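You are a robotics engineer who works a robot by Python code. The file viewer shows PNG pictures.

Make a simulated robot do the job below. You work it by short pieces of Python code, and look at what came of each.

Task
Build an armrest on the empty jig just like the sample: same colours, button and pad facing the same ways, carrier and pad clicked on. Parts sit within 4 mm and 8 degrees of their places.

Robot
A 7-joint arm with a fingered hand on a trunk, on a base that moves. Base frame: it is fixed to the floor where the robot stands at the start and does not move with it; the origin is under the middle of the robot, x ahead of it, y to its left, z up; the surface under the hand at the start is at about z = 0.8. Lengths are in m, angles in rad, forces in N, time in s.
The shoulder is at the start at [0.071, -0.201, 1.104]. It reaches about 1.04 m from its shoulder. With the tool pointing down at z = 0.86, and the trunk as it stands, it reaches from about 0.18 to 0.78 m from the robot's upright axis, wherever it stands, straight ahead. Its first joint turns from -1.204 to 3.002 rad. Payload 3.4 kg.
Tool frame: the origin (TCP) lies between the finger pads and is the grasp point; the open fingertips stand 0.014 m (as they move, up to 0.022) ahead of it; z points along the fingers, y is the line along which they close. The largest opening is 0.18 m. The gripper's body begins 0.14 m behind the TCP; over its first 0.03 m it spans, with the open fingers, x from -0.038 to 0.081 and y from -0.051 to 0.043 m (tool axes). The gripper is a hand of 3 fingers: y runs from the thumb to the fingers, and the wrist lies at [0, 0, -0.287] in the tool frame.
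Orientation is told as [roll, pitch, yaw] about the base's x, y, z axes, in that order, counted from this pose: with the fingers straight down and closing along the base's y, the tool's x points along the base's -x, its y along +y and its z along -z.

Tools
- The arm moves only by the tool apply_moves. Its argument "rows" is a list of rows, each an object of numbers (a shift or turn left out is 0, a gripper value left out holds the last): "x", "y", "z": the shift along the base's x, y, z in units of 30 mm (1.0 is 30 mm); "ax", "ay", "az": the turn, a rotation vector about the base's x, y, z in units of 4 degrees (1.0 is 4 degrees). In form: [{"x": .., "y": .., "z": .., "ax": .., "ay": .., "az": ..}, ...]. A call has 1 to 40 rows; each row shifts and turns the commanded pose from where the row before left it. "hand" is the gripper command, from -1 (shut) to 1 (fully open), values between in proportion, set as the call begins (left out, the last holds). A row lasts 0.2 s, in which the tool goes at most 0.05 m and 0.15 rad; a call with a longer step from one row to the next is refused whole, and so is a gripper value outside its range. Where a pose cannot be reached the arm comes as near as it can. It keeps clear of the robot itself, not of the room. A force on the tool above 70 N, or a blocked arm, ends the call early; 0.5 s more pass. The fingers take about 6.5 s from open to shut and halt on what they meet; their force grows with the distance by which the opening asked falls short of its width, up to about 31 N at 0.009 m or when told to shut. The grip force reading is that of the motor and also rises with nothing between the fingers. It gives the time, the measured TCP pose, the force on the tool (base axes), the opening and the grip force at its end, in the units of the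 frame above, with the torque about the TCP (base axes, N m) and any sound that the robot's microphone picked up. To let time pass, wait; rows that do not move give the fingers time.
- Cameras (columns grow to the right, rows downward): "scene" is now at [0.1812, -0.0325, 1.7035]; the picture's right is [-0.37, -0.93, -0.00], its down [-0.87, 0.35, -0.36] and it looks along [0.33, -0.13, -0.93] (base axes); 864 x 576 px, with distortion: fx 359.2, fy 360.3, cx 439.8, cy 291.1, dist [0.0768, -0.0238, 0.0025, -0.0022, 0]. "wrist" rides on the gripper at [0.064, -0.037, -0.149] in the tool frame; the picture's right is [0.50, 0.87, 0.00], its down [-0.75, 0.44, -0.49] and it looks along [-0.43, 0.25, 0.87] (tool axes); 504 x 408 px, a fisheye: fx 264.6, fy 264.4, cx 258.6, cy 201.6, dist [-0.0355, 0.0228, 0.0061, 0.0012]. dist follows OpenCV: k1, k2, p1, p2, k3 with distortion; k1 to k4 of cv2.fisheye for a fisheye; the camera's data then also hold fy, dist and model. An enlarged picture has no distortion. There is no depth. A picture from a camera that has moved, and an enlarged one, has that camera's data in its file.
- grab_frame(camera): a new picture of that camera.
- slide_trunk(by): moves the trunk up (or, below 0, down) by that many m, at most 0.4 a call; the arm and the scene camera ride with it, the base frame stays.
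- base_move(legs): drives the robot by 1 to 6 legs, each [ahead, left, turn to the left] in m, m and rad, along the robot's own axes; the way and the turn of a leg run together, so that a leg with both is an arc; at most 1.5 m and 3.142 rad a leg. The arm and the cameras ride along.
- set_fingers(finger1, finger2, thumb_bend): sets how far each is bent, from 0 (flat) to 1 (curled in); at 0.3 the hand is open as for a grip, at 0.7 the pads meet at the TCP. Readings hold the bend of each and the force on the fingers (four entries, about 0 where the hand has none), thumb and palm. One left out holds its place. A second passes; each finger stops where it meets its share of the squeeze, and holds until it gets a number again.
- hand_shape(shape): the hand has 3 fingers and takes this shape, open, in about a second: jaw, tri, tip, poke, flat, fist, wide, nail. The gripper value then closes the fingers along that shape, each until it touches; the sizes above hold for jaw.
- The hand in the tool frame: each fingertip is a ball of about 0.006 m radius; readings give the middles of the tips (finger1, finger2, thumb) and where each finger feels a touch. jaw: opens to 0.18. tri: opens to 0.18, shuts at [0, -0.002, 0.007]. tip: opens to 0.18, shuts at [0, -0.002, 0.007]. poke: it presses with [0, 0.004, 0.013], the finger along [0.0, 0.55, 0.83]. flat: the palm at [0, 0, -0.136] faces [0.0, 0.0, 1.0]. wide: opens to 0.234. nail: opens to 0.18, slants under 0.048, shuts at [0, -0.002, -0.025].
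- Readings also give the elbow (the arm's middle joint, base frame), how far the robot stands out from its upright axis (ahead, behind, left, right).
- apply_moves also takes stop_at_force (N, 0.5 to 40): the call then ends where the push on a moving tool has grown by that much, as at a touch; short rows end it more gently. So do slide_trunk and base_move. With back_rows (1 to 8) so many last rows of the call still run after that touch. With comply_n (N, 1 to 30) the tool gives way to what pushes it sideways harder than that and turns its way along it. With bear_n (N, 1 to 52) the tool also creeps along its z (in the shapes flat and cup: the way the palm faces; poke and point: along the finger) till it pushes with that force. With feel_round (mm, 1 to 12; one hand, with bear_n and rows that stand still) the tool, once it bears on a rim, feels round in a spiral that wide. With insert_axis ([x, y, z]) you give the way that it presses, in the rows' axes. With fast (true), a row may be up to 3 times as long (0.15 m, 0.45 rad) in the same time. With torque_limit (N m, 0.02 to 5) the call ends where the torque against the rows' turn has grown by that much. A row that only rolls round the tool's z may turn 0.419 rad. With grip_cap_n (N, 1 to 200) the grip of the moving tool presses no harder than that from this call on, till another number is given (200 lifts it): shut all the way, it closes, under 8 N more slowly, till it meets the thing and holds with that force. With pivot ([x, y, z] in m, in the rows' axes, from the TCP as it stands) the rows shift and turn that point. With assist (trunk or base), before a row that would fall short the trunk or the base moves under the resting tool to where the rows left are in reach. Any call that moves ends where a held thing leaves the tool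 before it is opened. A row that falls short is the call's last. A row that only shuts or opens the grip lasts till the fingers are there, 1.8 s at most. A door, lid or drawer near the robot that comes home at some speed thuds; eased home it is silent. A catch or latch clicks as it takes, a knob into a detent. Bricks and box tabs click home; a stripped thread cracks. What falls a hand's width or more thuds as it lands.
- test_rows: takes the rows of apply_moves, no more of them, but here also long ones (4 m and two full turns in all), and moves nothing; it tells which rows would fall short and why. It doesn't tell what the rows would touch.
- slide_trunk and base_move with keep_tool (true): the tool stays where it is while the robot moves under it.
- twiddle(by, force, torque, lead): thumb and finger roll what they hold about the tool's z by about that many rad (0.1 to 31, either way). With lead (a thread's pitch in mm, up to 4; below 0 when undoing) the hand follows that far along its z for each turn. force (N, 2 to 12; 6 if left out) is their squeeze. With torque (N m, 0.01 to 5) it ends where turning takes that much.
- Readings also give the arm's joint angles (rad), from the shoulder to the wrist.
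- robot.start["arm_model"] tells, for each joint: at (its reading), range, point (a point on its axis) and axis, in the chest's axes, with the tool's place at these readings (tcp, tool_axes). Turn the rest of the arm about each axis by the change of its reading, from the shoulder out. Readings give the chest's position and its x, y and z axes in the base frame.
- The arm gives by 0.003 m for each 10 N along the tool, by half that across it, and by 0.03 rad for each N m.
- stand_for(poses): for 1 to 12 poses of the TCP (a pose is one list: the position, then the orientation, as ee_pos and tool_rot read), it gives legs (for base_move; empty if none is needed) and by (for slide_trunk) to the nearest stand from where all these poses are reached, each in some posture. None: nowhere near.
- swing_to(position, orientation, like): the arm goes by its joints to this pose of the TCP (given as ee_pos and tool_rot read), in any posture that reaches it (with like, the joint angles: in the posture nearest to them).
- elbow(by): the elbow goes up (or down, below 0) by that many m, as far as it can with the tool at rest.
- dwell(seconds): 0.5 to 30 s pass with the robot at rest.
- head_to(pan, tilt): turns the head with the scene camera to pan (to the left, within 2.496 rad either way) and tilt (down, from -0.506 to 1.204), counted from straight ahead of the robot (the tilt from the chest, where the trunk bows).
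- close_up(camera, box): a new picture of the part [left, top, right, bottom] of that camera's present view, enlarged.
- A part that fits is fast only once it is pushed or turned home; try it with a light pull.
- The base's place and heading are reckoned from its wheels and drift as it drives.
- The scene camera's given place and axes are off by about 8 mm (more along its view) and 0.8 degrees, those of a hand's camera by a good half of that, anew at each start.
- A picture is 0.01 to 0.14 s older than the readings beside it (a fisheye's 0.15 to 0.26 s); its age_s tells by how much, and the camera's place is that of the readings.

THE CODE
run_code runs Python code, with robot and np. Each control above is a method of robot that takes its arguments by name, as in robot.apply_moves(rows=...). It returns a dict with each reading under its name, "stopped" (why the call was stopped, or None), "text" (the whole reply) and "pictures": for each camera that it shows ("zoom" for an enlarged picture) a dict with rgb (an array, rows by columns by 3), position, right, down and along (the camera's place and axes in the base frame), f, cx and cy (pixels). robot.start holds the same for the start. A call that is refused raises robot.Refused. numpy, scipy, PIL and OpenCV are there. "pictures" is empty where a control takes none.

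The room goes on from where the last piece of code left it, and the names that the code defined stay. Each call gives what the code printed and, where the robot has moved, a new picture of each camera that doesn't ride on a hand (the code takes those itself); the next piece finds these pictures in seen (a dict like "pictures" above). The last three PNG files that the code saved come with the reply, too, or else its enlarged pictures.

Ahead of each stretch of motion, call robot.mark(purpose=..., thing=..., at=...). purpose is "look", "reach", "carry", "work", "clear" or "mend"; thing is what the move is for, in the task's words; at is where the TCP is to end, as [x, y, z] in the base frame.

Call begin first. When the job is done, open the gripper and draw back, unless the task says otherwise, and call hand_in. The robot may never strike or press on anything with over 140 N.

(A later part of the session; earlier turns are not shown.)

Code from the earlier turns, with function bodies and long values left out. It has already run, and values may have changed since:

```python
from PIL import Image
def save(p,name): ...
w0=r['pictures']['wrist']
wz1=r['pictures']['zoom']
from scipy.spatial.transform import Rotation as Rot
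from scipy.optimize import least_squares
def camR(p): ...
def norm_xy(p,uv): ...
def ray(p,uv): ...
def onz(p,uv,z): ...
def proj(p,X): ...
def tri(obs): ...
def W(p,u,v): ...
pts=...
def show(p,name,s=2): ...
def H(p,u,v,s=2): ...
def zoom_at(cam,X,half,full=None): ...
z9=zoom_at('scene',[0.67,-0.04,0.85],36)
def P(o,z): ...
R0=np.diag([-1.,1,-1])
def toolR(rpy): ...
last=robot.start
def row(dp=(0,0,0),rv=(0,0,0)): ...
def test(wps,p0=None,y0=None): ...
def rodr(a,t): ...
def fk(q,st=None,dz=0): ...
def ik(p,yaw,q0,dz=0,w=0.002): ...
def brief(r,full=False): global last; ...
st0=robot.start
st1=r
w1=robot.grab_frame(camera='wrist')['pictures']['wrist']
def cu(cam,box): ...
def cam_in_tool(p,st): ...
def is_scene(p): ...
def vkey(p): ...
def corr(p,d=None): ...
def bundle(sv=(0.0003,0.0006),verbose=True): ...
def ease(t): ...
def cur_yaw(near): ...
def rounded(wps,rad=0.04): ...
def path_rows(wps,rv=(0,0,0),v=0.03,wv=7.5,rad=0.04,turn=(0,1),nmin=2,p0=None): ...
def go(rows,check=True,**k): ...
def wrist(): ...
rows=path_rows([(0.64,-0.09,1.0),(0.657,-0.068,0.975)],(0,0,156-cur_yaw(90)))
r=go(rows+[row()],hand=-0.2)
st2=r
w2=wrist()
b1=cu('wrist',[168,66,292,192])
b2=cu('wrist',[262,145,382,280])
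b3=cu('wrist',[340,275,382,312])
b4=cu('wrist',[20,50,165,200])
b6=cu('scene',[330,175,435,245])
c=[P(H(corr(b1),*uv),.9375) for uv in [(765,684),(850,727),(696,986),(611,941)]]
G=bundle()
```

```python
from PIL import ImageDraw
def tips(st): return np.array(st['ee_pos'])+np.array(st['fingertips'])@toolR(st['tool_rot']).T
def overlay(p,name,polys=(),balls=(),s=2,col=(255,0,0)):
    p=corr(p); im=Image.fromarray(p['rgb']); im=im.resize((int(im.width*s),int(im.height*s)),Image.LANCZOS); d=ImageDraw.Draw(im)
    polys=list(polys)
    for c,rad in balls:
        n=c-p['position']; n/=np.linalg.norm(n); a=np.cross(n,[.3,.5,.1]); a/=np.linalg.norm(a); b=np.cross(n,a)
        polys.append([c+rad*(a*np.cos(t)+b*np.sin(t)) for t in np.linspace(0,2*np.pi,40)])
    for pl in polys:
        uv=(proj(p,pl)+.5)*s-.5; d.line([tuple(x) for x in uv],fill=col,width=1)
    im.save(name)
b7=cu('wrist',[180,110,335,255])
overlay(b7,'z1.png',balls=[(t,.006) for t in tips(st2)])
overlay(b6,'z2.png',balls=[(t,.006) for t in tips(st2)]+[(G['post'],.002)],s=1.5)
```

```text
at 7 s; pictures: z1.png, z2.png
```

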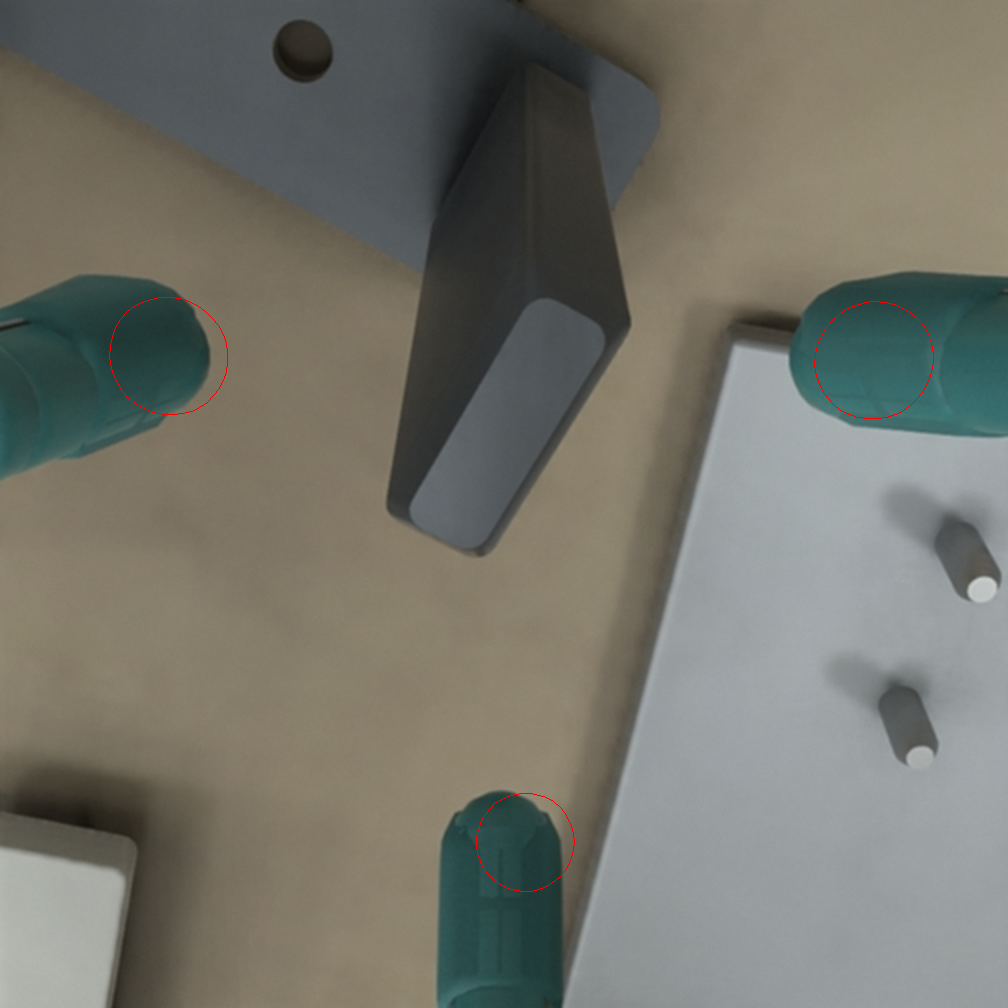

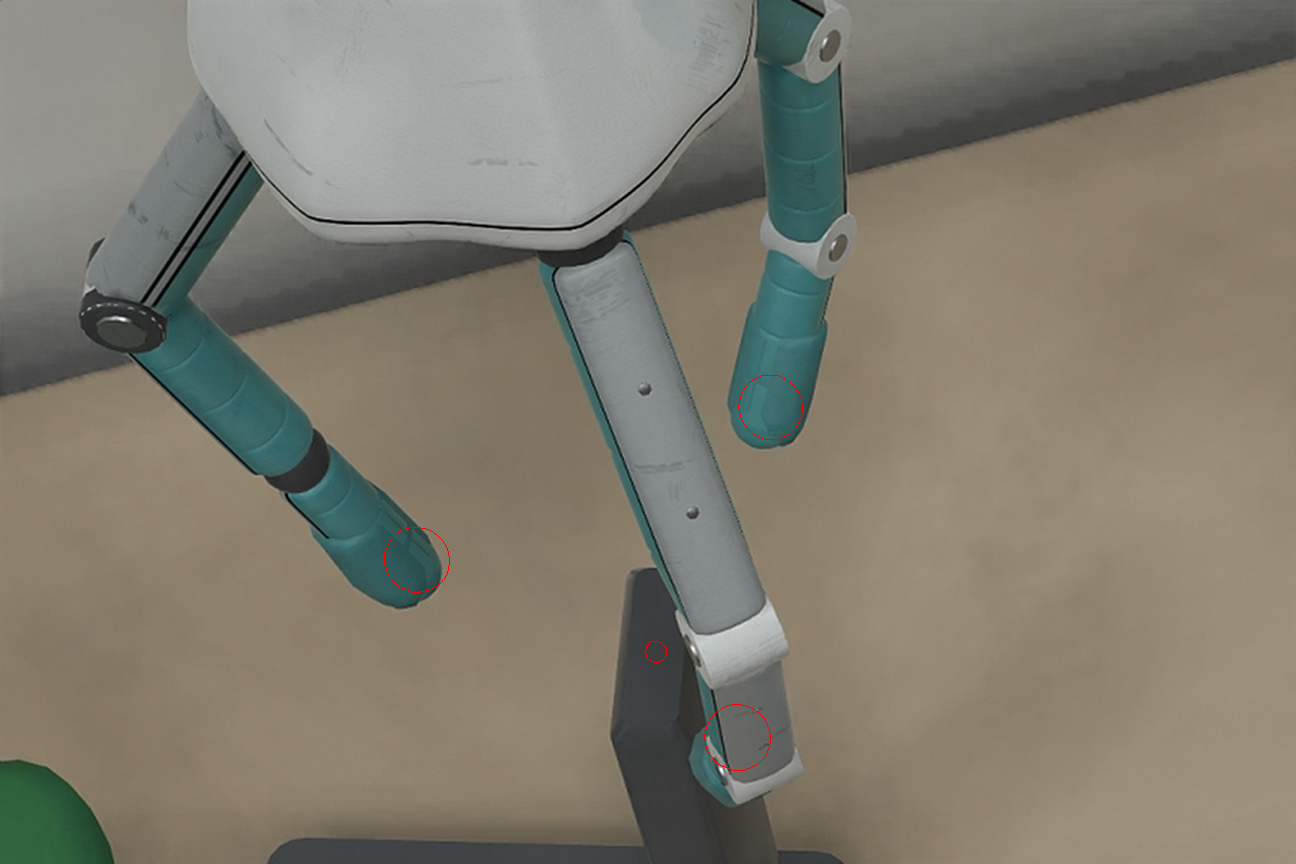

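```python
cb=corr(b7); obs=np.array([H(b7,850,355)[1],H(b7,501,840)[1],H(b7,150,350)[1]])
ideal=np.array([[.0364,.021,.007],[-.0364,.021,.007],[0,-.042,.007]])
T2=np.array(st2['ee_pos'])+ideal@toolR(st2['tool_rot']).T
s=least_squares(lambda d:(proj(cb,T2+d)-obs).ravel(),np.zeros(3)); print(s.x,s.fun)
print(tri([H(cb,150,350),H(corr(b6),406,573,1.5)])[0]-T2[2], tri([H(cb,850,355),H(corr(b6),764,415,1.5)])[0]-T2[0])
Rs=[cam_in_tool(corr(w),st)[1] for w,st in [(w0,st0),(w1,st1),(w2,st2)]]
RTC=Rot.from_matrix(Rs).mean().as_matrix()
TCPC=camR(cb).T@(np.array(st2['ee_pos'])+s.x-cb['position']); print(TCPC,-RTC@TCPC)
def tcp_of(w):
    c=corr(w); R=camR(c); Rt=R@RTC.T
    return c['position']+R@TCPC, Rt
def rpy(Rt): return np.degrees(Rot.from_matrix(Rt@R0.T).as_euler('xyz'))
for w,st in [(w0,st0),(w1,st1),(w2,st2)]: print(tcp_of(w)[0]-st['ee_pos'],rpy(tcp_of(w)[1]))
d=G['holeF']-G['holeN']; print(np.degrees(np.arctan2(d[1],d[0])),np.linalg.norm(d))
a=P(H(corr(b1),260,73),.807); b=P(H(corr(b1),870,437),.807); print(np.degrees(np.arctan2(*(a-b)[1::-1])))
print(P((corr(b1),pts['post'][2][1]),.937), G['holeN']-0.046*d/np.linalg.norm(d))
```

```text
[ 0.      0.0022 -0.0007] [ 0.4591 -0.308  -0.6661 -0.305   0.1004  0.5637]
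[-0.0005  0.0028 -0.0024] [-0.0003  0.0017 -0.0017]
[-0.0012 -0.0075  0.1695] [ 0.0681 -0.0383 -0.1507]
[-0.0028 -0.0026  0.0007] [ 0.0521 -0.023   0.0521]
[ 0.0004 -0.0003 -0.0008] [ 0.0179 -0.1804 89.8211]
[ 0.      0.0022 -0.0007] [  0.0448  -0.255  156.2695]
67.1339742153727 0.0430324203114071
67.3472012958603
[ 0.6565 -0.0656  0.937 ] [ 0.6564 -0.0666  0.8068]
at 7 s; pictures: none, as the robot has not moved
```

```python
def Rz(deg): return Rot.from_euler('z',deg,degrees=True).as_matrix()
def dirv(deg): return np.array([np.cos(np.radians(deg)),np.sin(np.radians(deg)),0])
def rv_to(Rt_goal,Rt): return np.degrees(Rot.from_matrix(Rt_goal@Rt.T).as_rotvec())
def hv(w): return float(w/0.09-1)
p,Rt=tcp_of(w2)
goal=np.array([0.6565,-0.066,0.905])-0.0055*dirv(67.2)
robot.mark(purpose='reach',thing='bracket post',at=goal.tolist())
rows=path_rows([goal+[0,0,.04],goal],rv_to(Rz(157.2)@R0,Rt),v=0.018,p0=p,turn=(0,.5))
r=go(rows,hand=hv(0.054))
w3=wrist(); show(w3,'w.png'); print(tcp_of(w3)[0],goal,rpy(tcp_of(w3)[1]))
c1=cu('wrist',[180,110,335,265]); show(c1,'z1.png')
```

```text
t 8.8 pos [ 0.6541 -0.0727  0.9045] rpy [  0.06   0.   157.11] F [-0.1, 0.2, -0.8] T [-0.01, 0.0, -0.07] w 0.0533 gf 0.1 stopped None
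    joints allow a turn about the tool's z of : [3.316, -2.618]
[ 0.6562 -0.071   0.9052] [ 0.6544 -0.0711  0.905 ] [  0.0041  -0.0347 157.0785]
at 9 s; pictures: scene, w.png, z1.png
```

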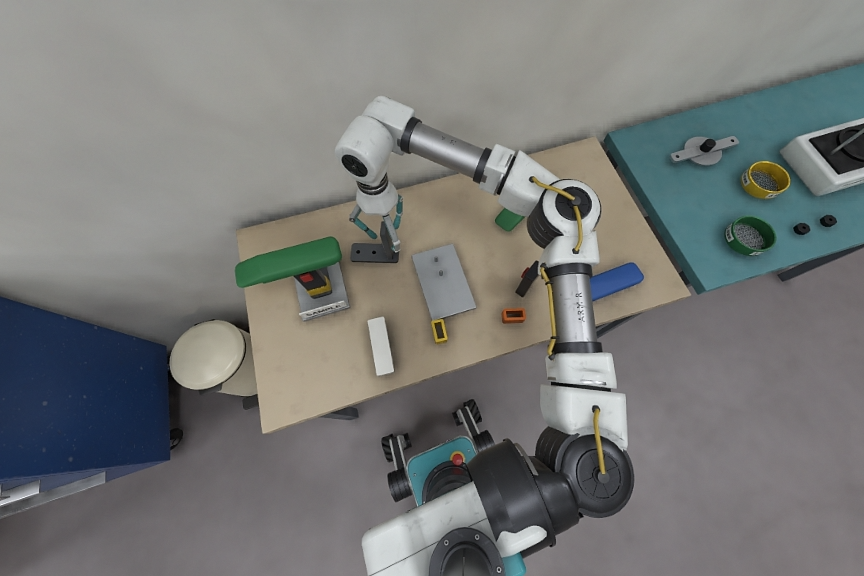

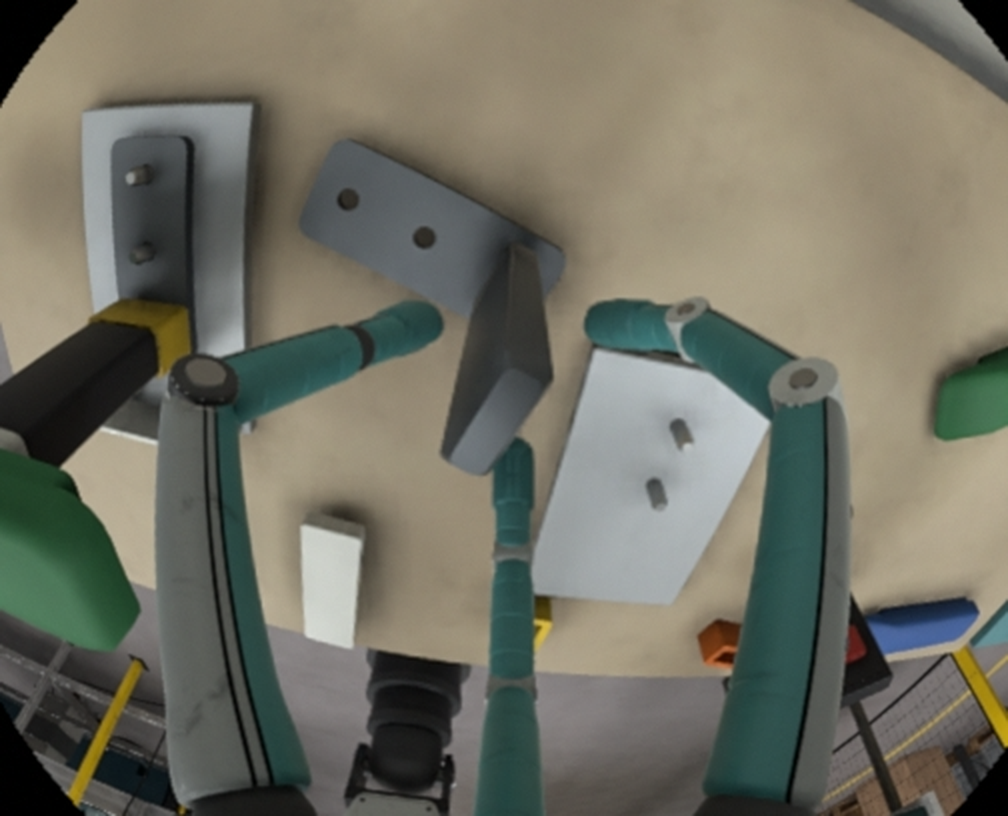

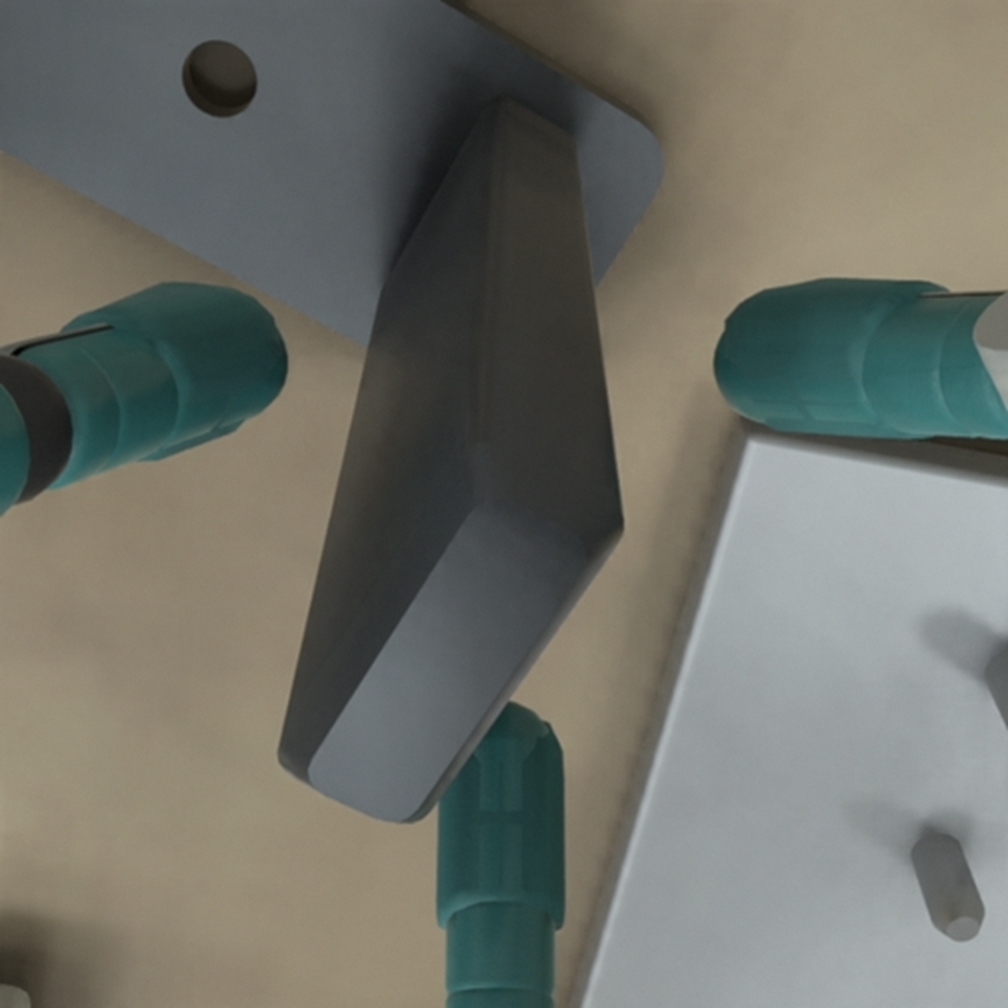

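```python
c2=cu('wrist',[148,66,285,165]); show(c2,'z1.png'); c3=cu('wrist',[300,200,370,265]); show(c3,'z2.png'); c4=cu('wrist',[0,140,110,330]); show(c4,'z3.png')
print(P(H(corr(c1),219.5,78),G['holeN'][2])-G['holeN'],P(H(corr(c1),964,927.5),G['pinF'][2])-G['pinF'])
```

```text
[ 0.0026 -0.0006  0.    ] [-0.0405  0.003   0.    ]
at 9 s; pictures: z1.png, z2.png, z3.png
```

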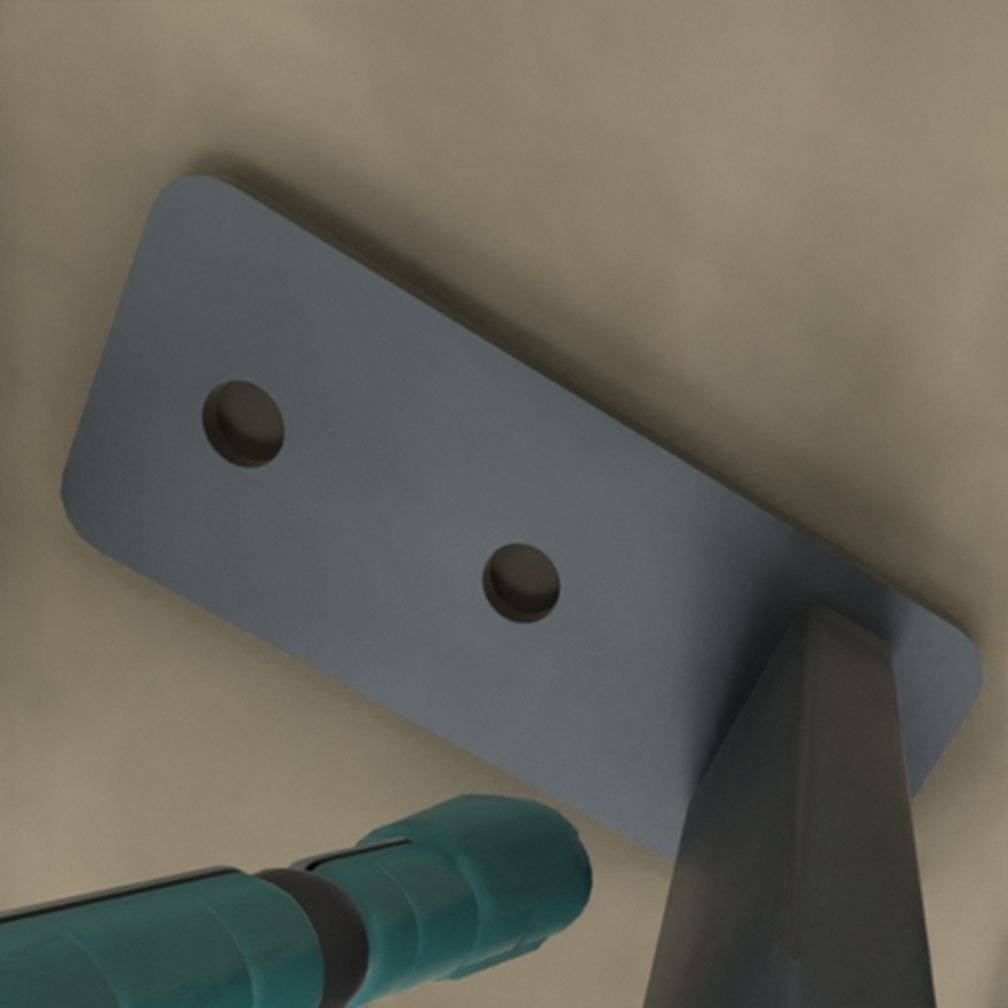

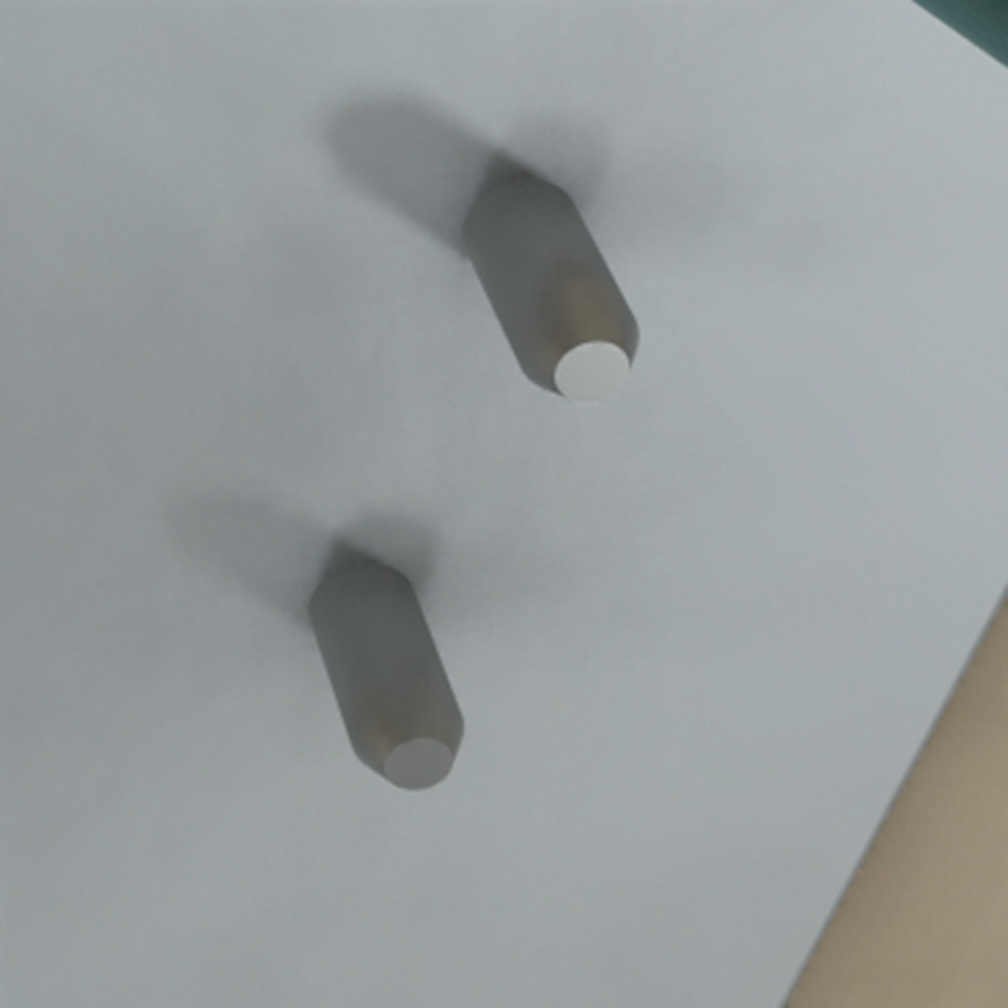

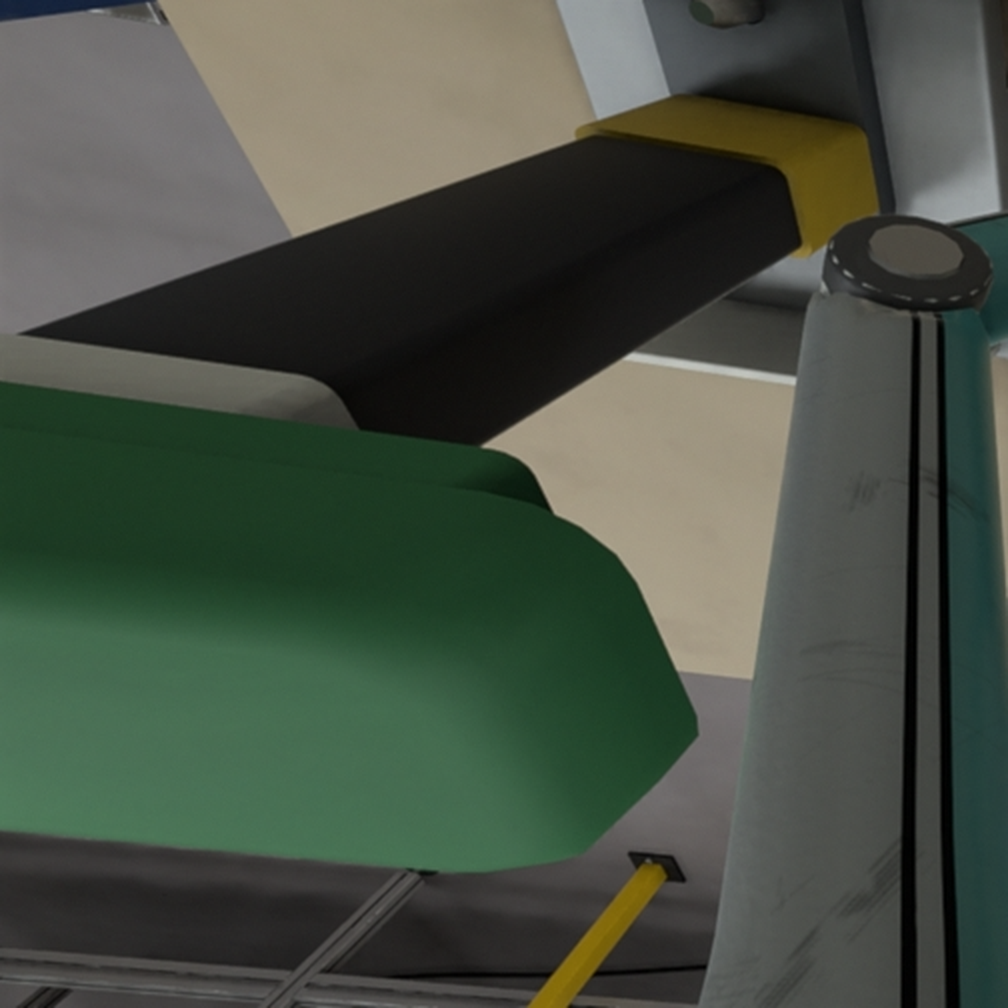

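```python
pts['holeF'].append(H(c2,243.5,424)); pts['holeN'].append(H(c2,521.5,583)); pts['pinF'].append(H(c3,592,371.5)); pts['pinN'].append(H(c3,419,763.5)); pts['jFL'].append(H(c1,748,438))
G=bundle(sv=(0.001,0.001))
robot.mark(purpose='reach',thing='bracket post',at=goal.tolist())
r=robot.apply_moves(rows=[row()],hand=-1); brief(r,True)
w4=wrist(); show(w4,'w.png'); d1=cu('wrist',[148,66,285,165]); show(d1,'z1.png'); d2=cu('scene',[335,200,431,270]); show(d2,'z2.png',1.5)
```

```text
cost 33.026616983351346 w [ 0.885  -4.1553 -4.7001 -7.2921 -0.2701 -2.4212] +- [1.2641 1.9765 2.3925 1.5557 2.3536 3.2256] 
s [ 2.4948  0.0239  8.6151 -3.0466 -5.0951 -7.8127]
[[ 0.07  0.    0.24 -0.04 -0.06 -0.1 ]
 [ 0.29 -0.39 -0.4   0.08  0.43 -0.92]
 [-0.41 -0.26  0.7  -0.12 -0.24 -0.04]
 [-0.22  1.   -0.26 -0.24  0.09 -0.53]
 [ 0.44 -0.81 -0.56 -0.01 -0.29  1.39]]
jFL [ 0.6283 -0.1166  0.8072] [0.6 0.6 0.5 0.4 0.2]
jFR [ 0.6198 -0.2359  0.8069] [0.2 0.4 0.2]
jNR [ 0.4264 -0.2237  0.8077] [0.9 0.8 0.7 0.2]
jNL [ 0.435  -0.1042  0.8086] [0.6 0.8 0.5 0.3]
pinF [ 0.5882 -0.1742  0.8298] [0.3 0.5 0.1 0.1 0.2]
pinN [ 0.5449 -0.1713  0.83  ] [0.3 0.2 0.3 0.  0.1]
holeF [0.6927 0.0153 0.805 ] [0.  0.1 0.1 0.2]
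post [ 0.658  -0.0664  0.936 ] [0.8 0.6 0.4]
y1 [ 0.4216 -0.1045  0.8273] [0.1 0.3 0.3]
y2 [ 0.4187 -0.1214  0.8282] [0.5 0.5 0.4]
y3 [ 0.378  -0.1145  0.8275] [0.  0.3 0.3]
y4 [ 0.3808 -0.0976  0.8267] [0.1 0.2 0.2]
o1 [ 0.3849 -0.284   0.8271] [0.  0.1 0.1]
o2 [ 0.3713 -0.3233  0.8272] [0.4 0.3 0.2]
o3 [ 0.3554 -0.3175  0.8273] [0.2 0.2 0.1]
o4 [ 0.3689 -0.2781  0.8272] [0.5 0.4 0.2]
slv [ 0.432  -0.3656  0.9126] [1.  0.1 0.9]
cFR [0.4851 0.0067 0.8231] [0.2 0.5 0.5]
cFL [0.491  0.0482 0.823 ] [0.3 0.3 0.5]
cNR [0.3463 0.0272 0.8215] [0.4 0.4]
holeN [ 0.6758 -0.0245  0.8049] [0.  0.1 0.1]
time: 12.0
ee_pos: [0.6548, -0.0731, 0.9028]
tool_rot: [0.003, 0.0, 2.744]
wrist_force: [0.0, 1.5, -2.2]
mean force: [0.22, 0.11, 0.16]
torque: [-0.07, 0.02, 0.01]
gripper_width: 0.0158
gripper_force: 30.7
shape: jaw
bend: [0.71, 0.7, 0.65]
finger forces: [0.0, 0.0, 0.1, 0.1, 31.6, 0.0]
fingertips: [[0.0006, 0.0049, 0.0065], [-0.0049, 0.0057, 0.0048], [0.0, -0.0173, 0.0053]]
touch: [-, -, [0.0006, -0.0138, 0.0056]]
joint angles: [1.901, 0.463, -1.588, 1.253, -1.461, 1.665, -0.377]
elbow: [0.4247, -0.3414, 1.1594]
joints allow a turn about the tool's z of: [3.316, -2.618]
trunk travel left (down, up): [-0.213, 0.329]
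robot x, y, heading: [0.0029, 0.0012, -0.001]
stands out: [0.753, 0.255, 0.237, 0.421]
chest position: [0.0572, -0.0028, 1.107]
chest axes: [[0.9841, 0.0006, -0.1776], [0.0, 1.0, 0.0033], [0.1776, -0.0032, 0.9841]]
head pan, tilt: [-0.382, 1.201]
at 12 s; pictures: scene, w.png, z1.png, z2.png
```

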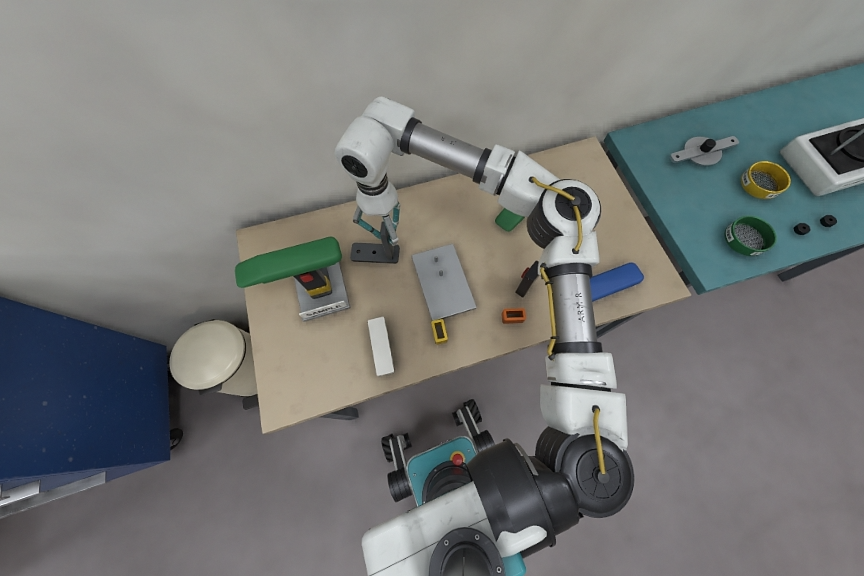

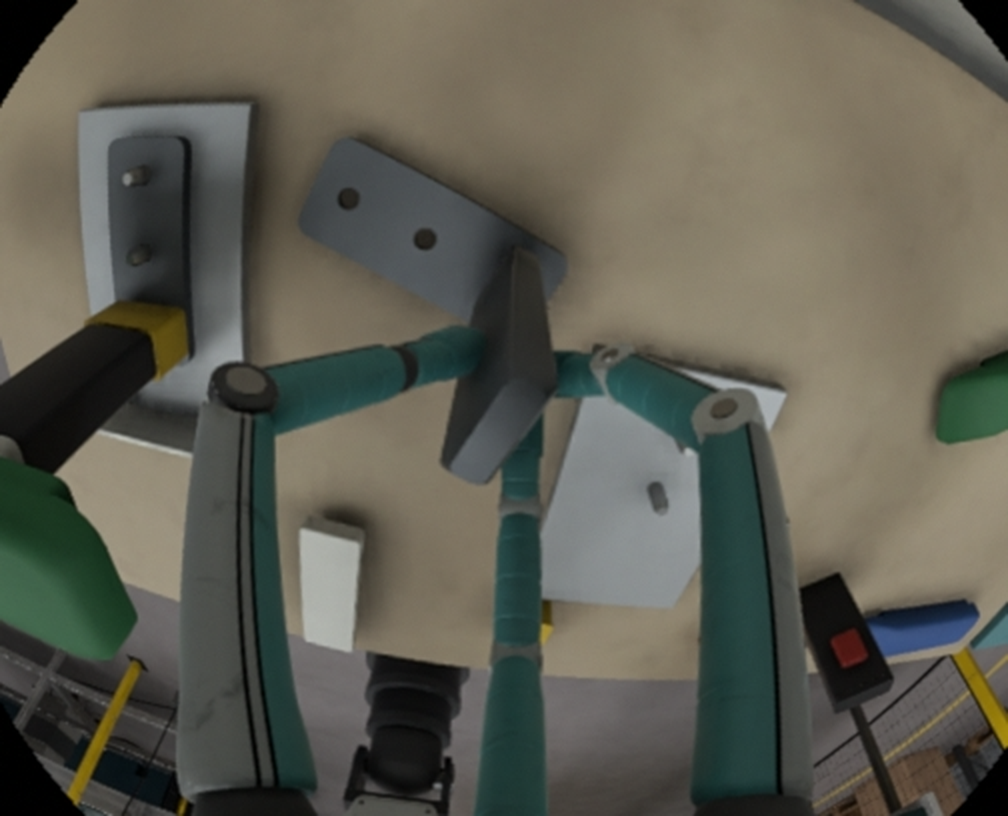

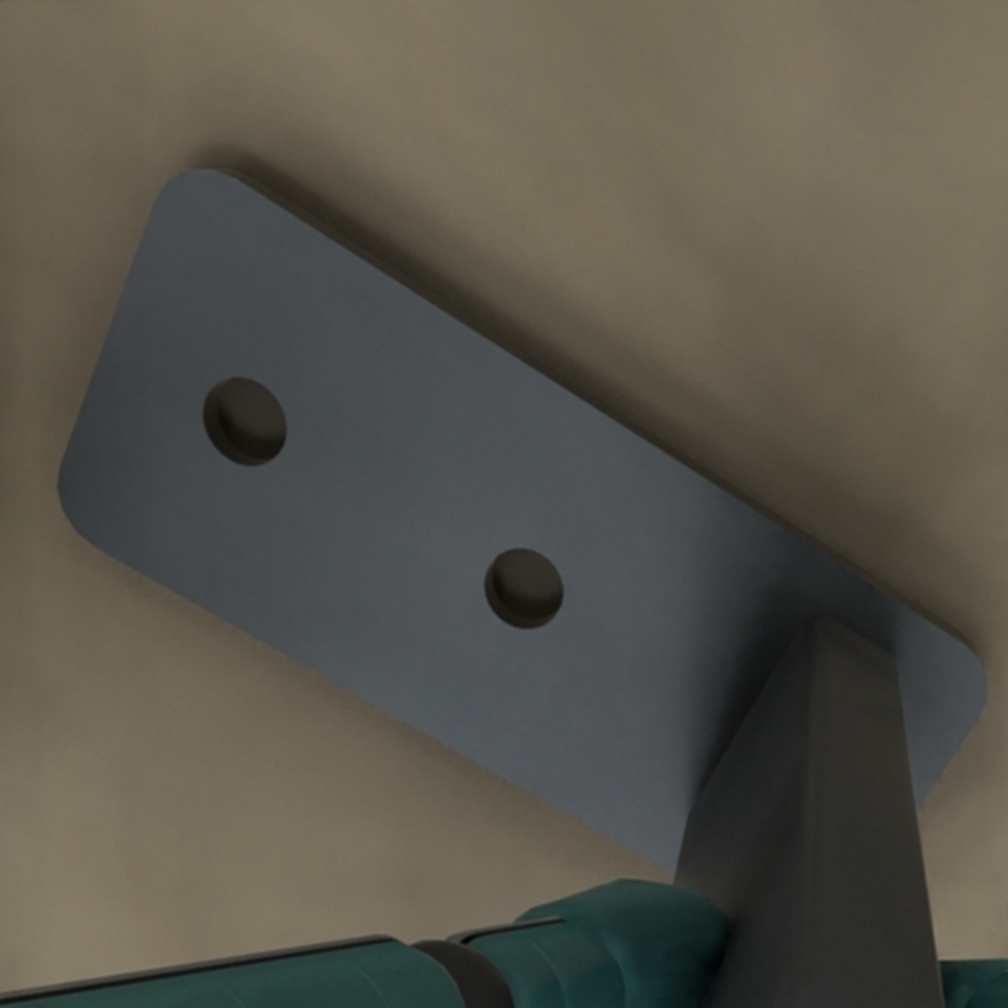

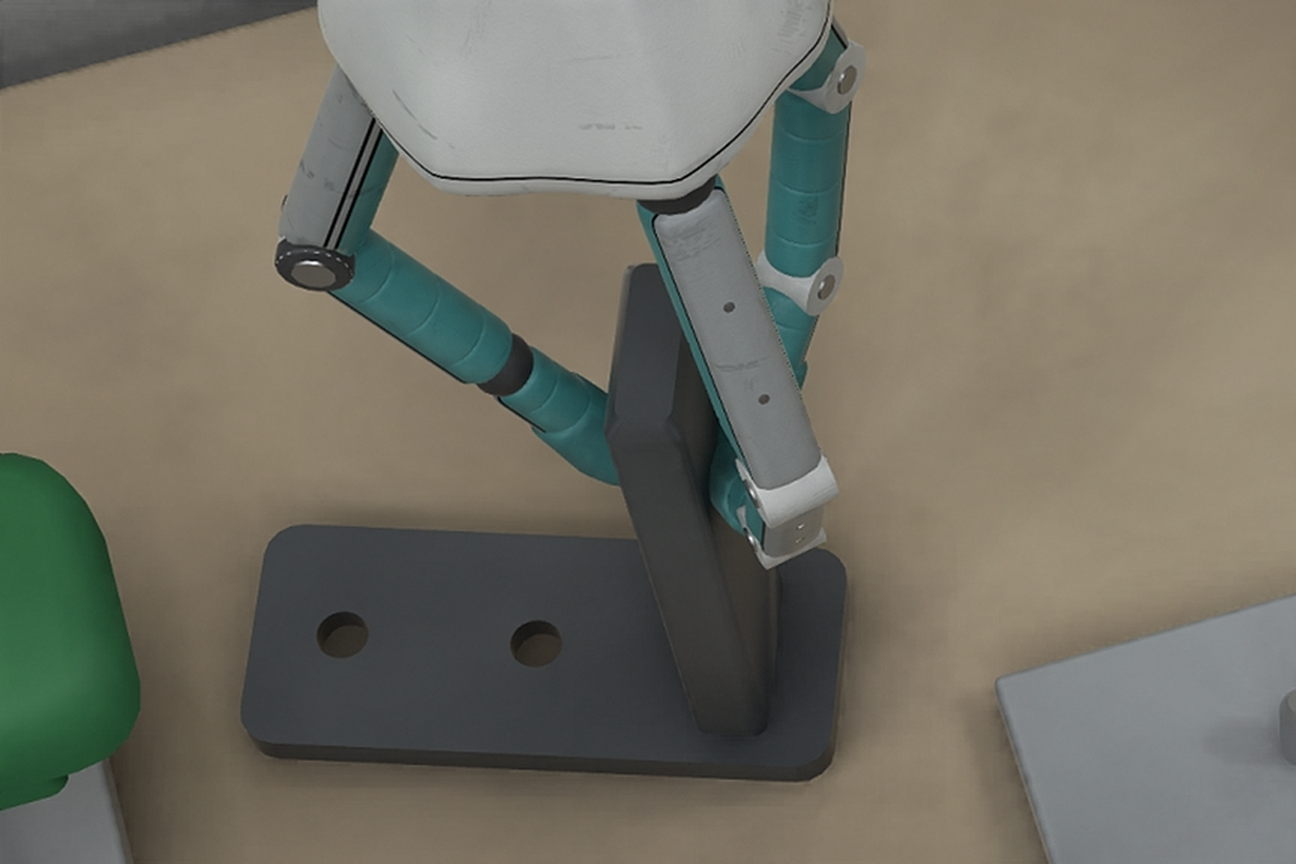

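```python
def recal_tcp():
    global RTC,TCPC
    cb=corr(b7); s=least_squares(lambda d:(proj(cb,T2+d)-obs).ravel(),np.zeros(3))
    RTC=Rot.from_matrix([cam_in_tool(corr(w),st)[1] for w,st in [(w0,st0),(w1,st1),(w2,st2)]]).mean().as_matrix()
    TCPC=camR(cb).T@(np.array(st2['ee_pos'])+s.x-cb['position'])
recal_tcp()
def tcp_est(w): 
    p,R=tcp_of(w); return (p+np.array(last['ee_pos']))/2,R
p,Rt=tcp_est(w4); print(p,rpy(Rt))
JY=-3.7; U=dirv(JY); V=dirv(JY+90)
goal=G['pinN']-0.0515*U; goal[2]=0.947
robot.mark(purpose='carry',thing='bracket onto the pins of the empty jig',at=[goal[0],goal[1],0.914])
rows=path_rows([p+[0,0,.062],goal+[0,0,.018],goal],(0,0,(JY+90)-157.2+0.8),v=0.025,wv=6,p0=p,turn=(.2,.92),rad=0.03); print(len(rows))
r=go(rows+[row(),row()]); print(r['fingertips'],r['finger forces'])
w5=wrist(); show(w5,'w.png'); e1=cu('wrist',[148,66,285,185]); show(e1,'z1.png'); e2=zoom_at('scene',[0.54,-0.17,0.87],40); show(e2,'z2.png',1.5)
```

```text
[ 0.6553 -0.0725  0.9029] [  0.1403  -0.0259 157.1859]
20
t 16.7 pos [ 0.4926 -0.1678  0.9496] rpy [ 0.23  0.   87.03] F [0.4, -0.1, -6.6] T [0.01, 0.12, -0.03] w 0.0157 gf 31.3 stopped None
    mean force : [-0.23, -0.09, -6.17]
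    touch : [None, None, [0.0002, -0.0125, 0.0061]]
    joints allow a turn about the tool's z of : [1.92, -4.014]
[[-0.0002, 0.0069, 0.0063], [-0.0061, 0.0058, 0.0049], [0.0, -0.0173, 0.0053]] [0.0, 0.0, 0.0, 0.1, 31.7, 0.0]
at 17 s; pictures: scene, w.png, z1.png, z2.png
```

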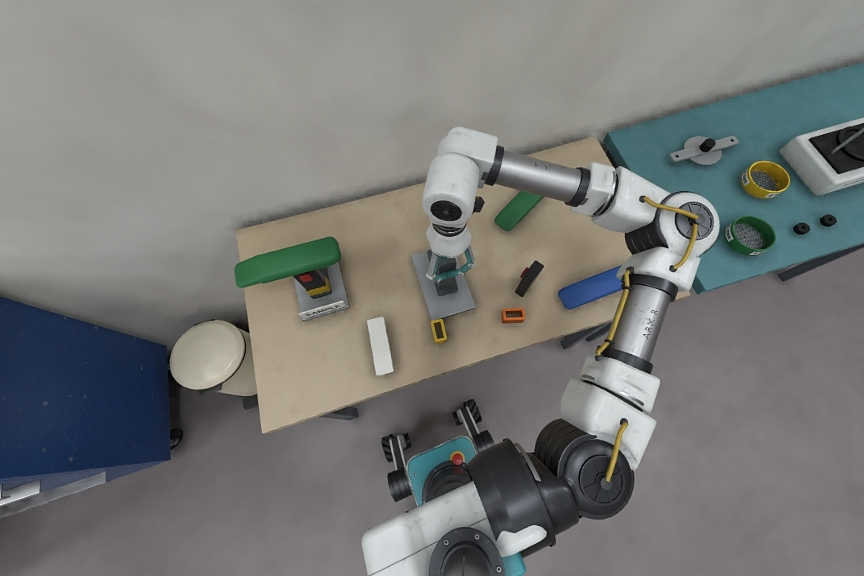

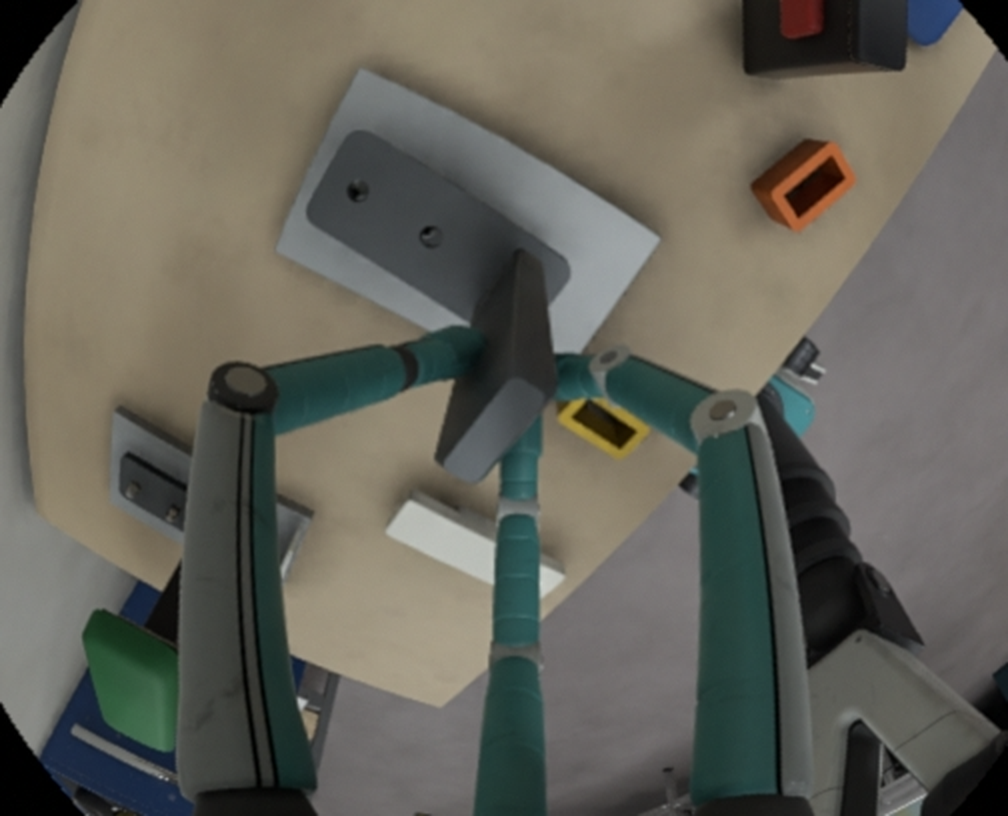

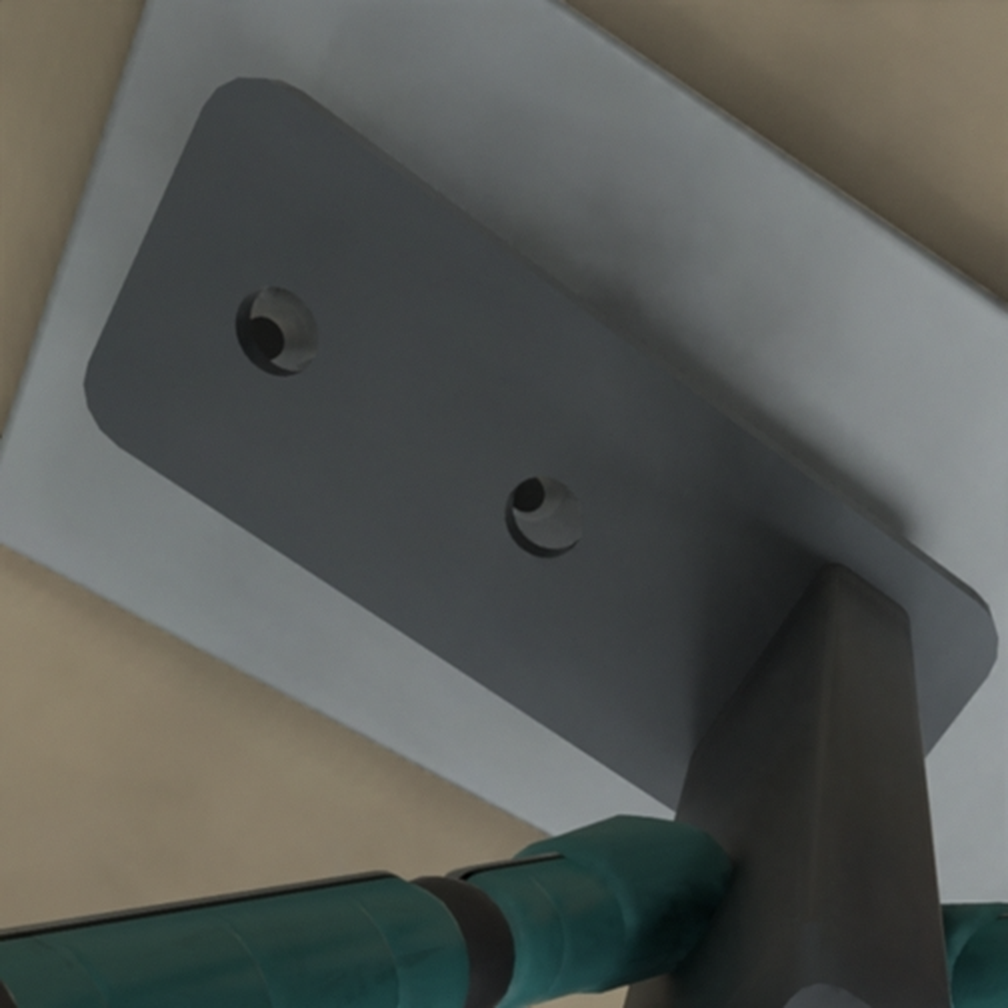

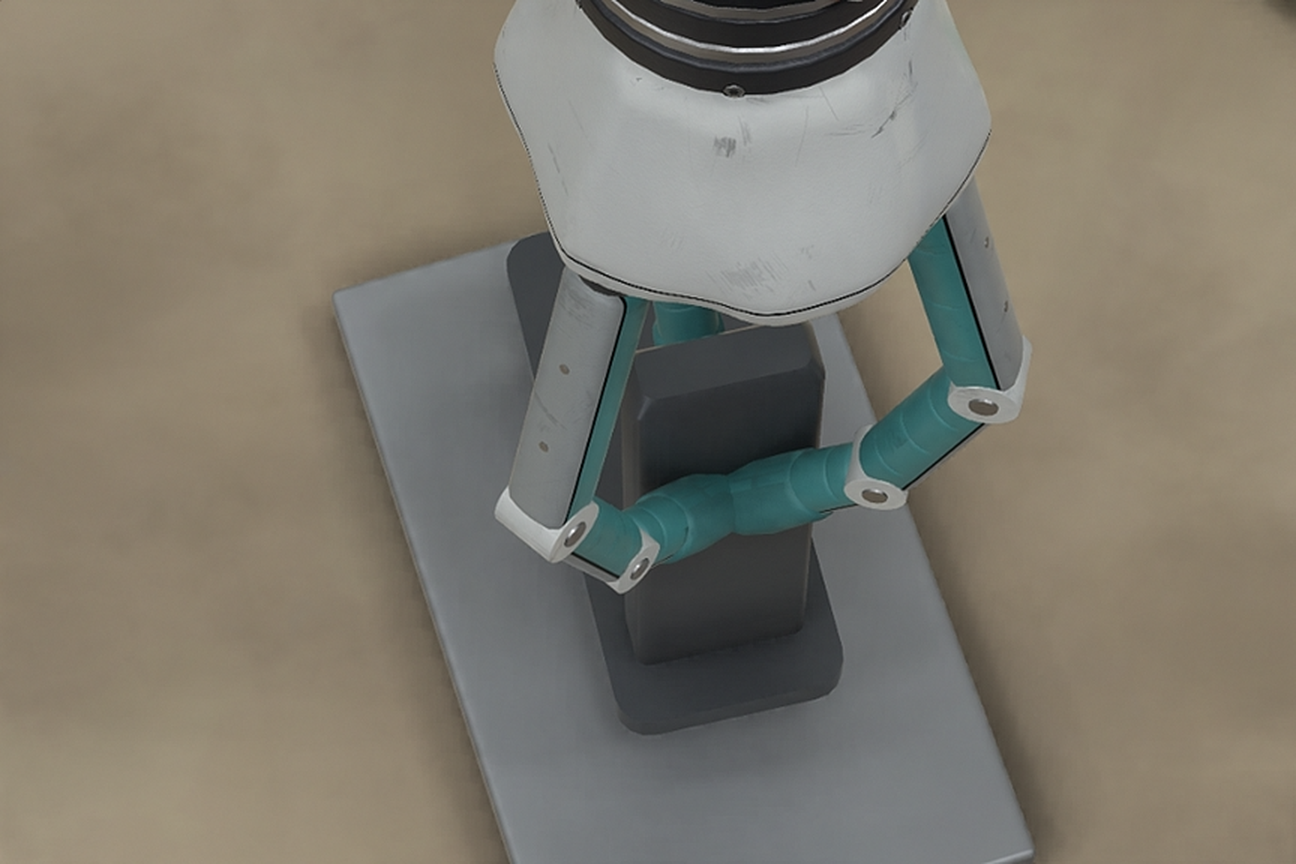

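```python
e3=cu('wrist',[165,80,230,132]); e4=cu('wrist',[368,62,436,122]); e5=cu('wrist',[195,115,305,250])
def showc(p,name,s=2,lo=None,hi=None,g=0.7):
    a=p['rgb'].astype(float); lo=np.percentile(a,.2) if lo is None else lo; hi=np.percentile(a,99.8) if hi is None else hi
    a=(np.clip((a-lo)/(hi-lo),0,1)**g*255).astype(np.uint8); im=Image.fromarray(a); im.resize((int(im.width*s),int(im.height*s)),Image.LANCZOS).save(name)
showc(e3,'z1.png'); show(e4,'z2.png'); showc(e5,'z3.png')
```

```text
at 17 s; pictures: z1.png, z2.png, z3.png
```

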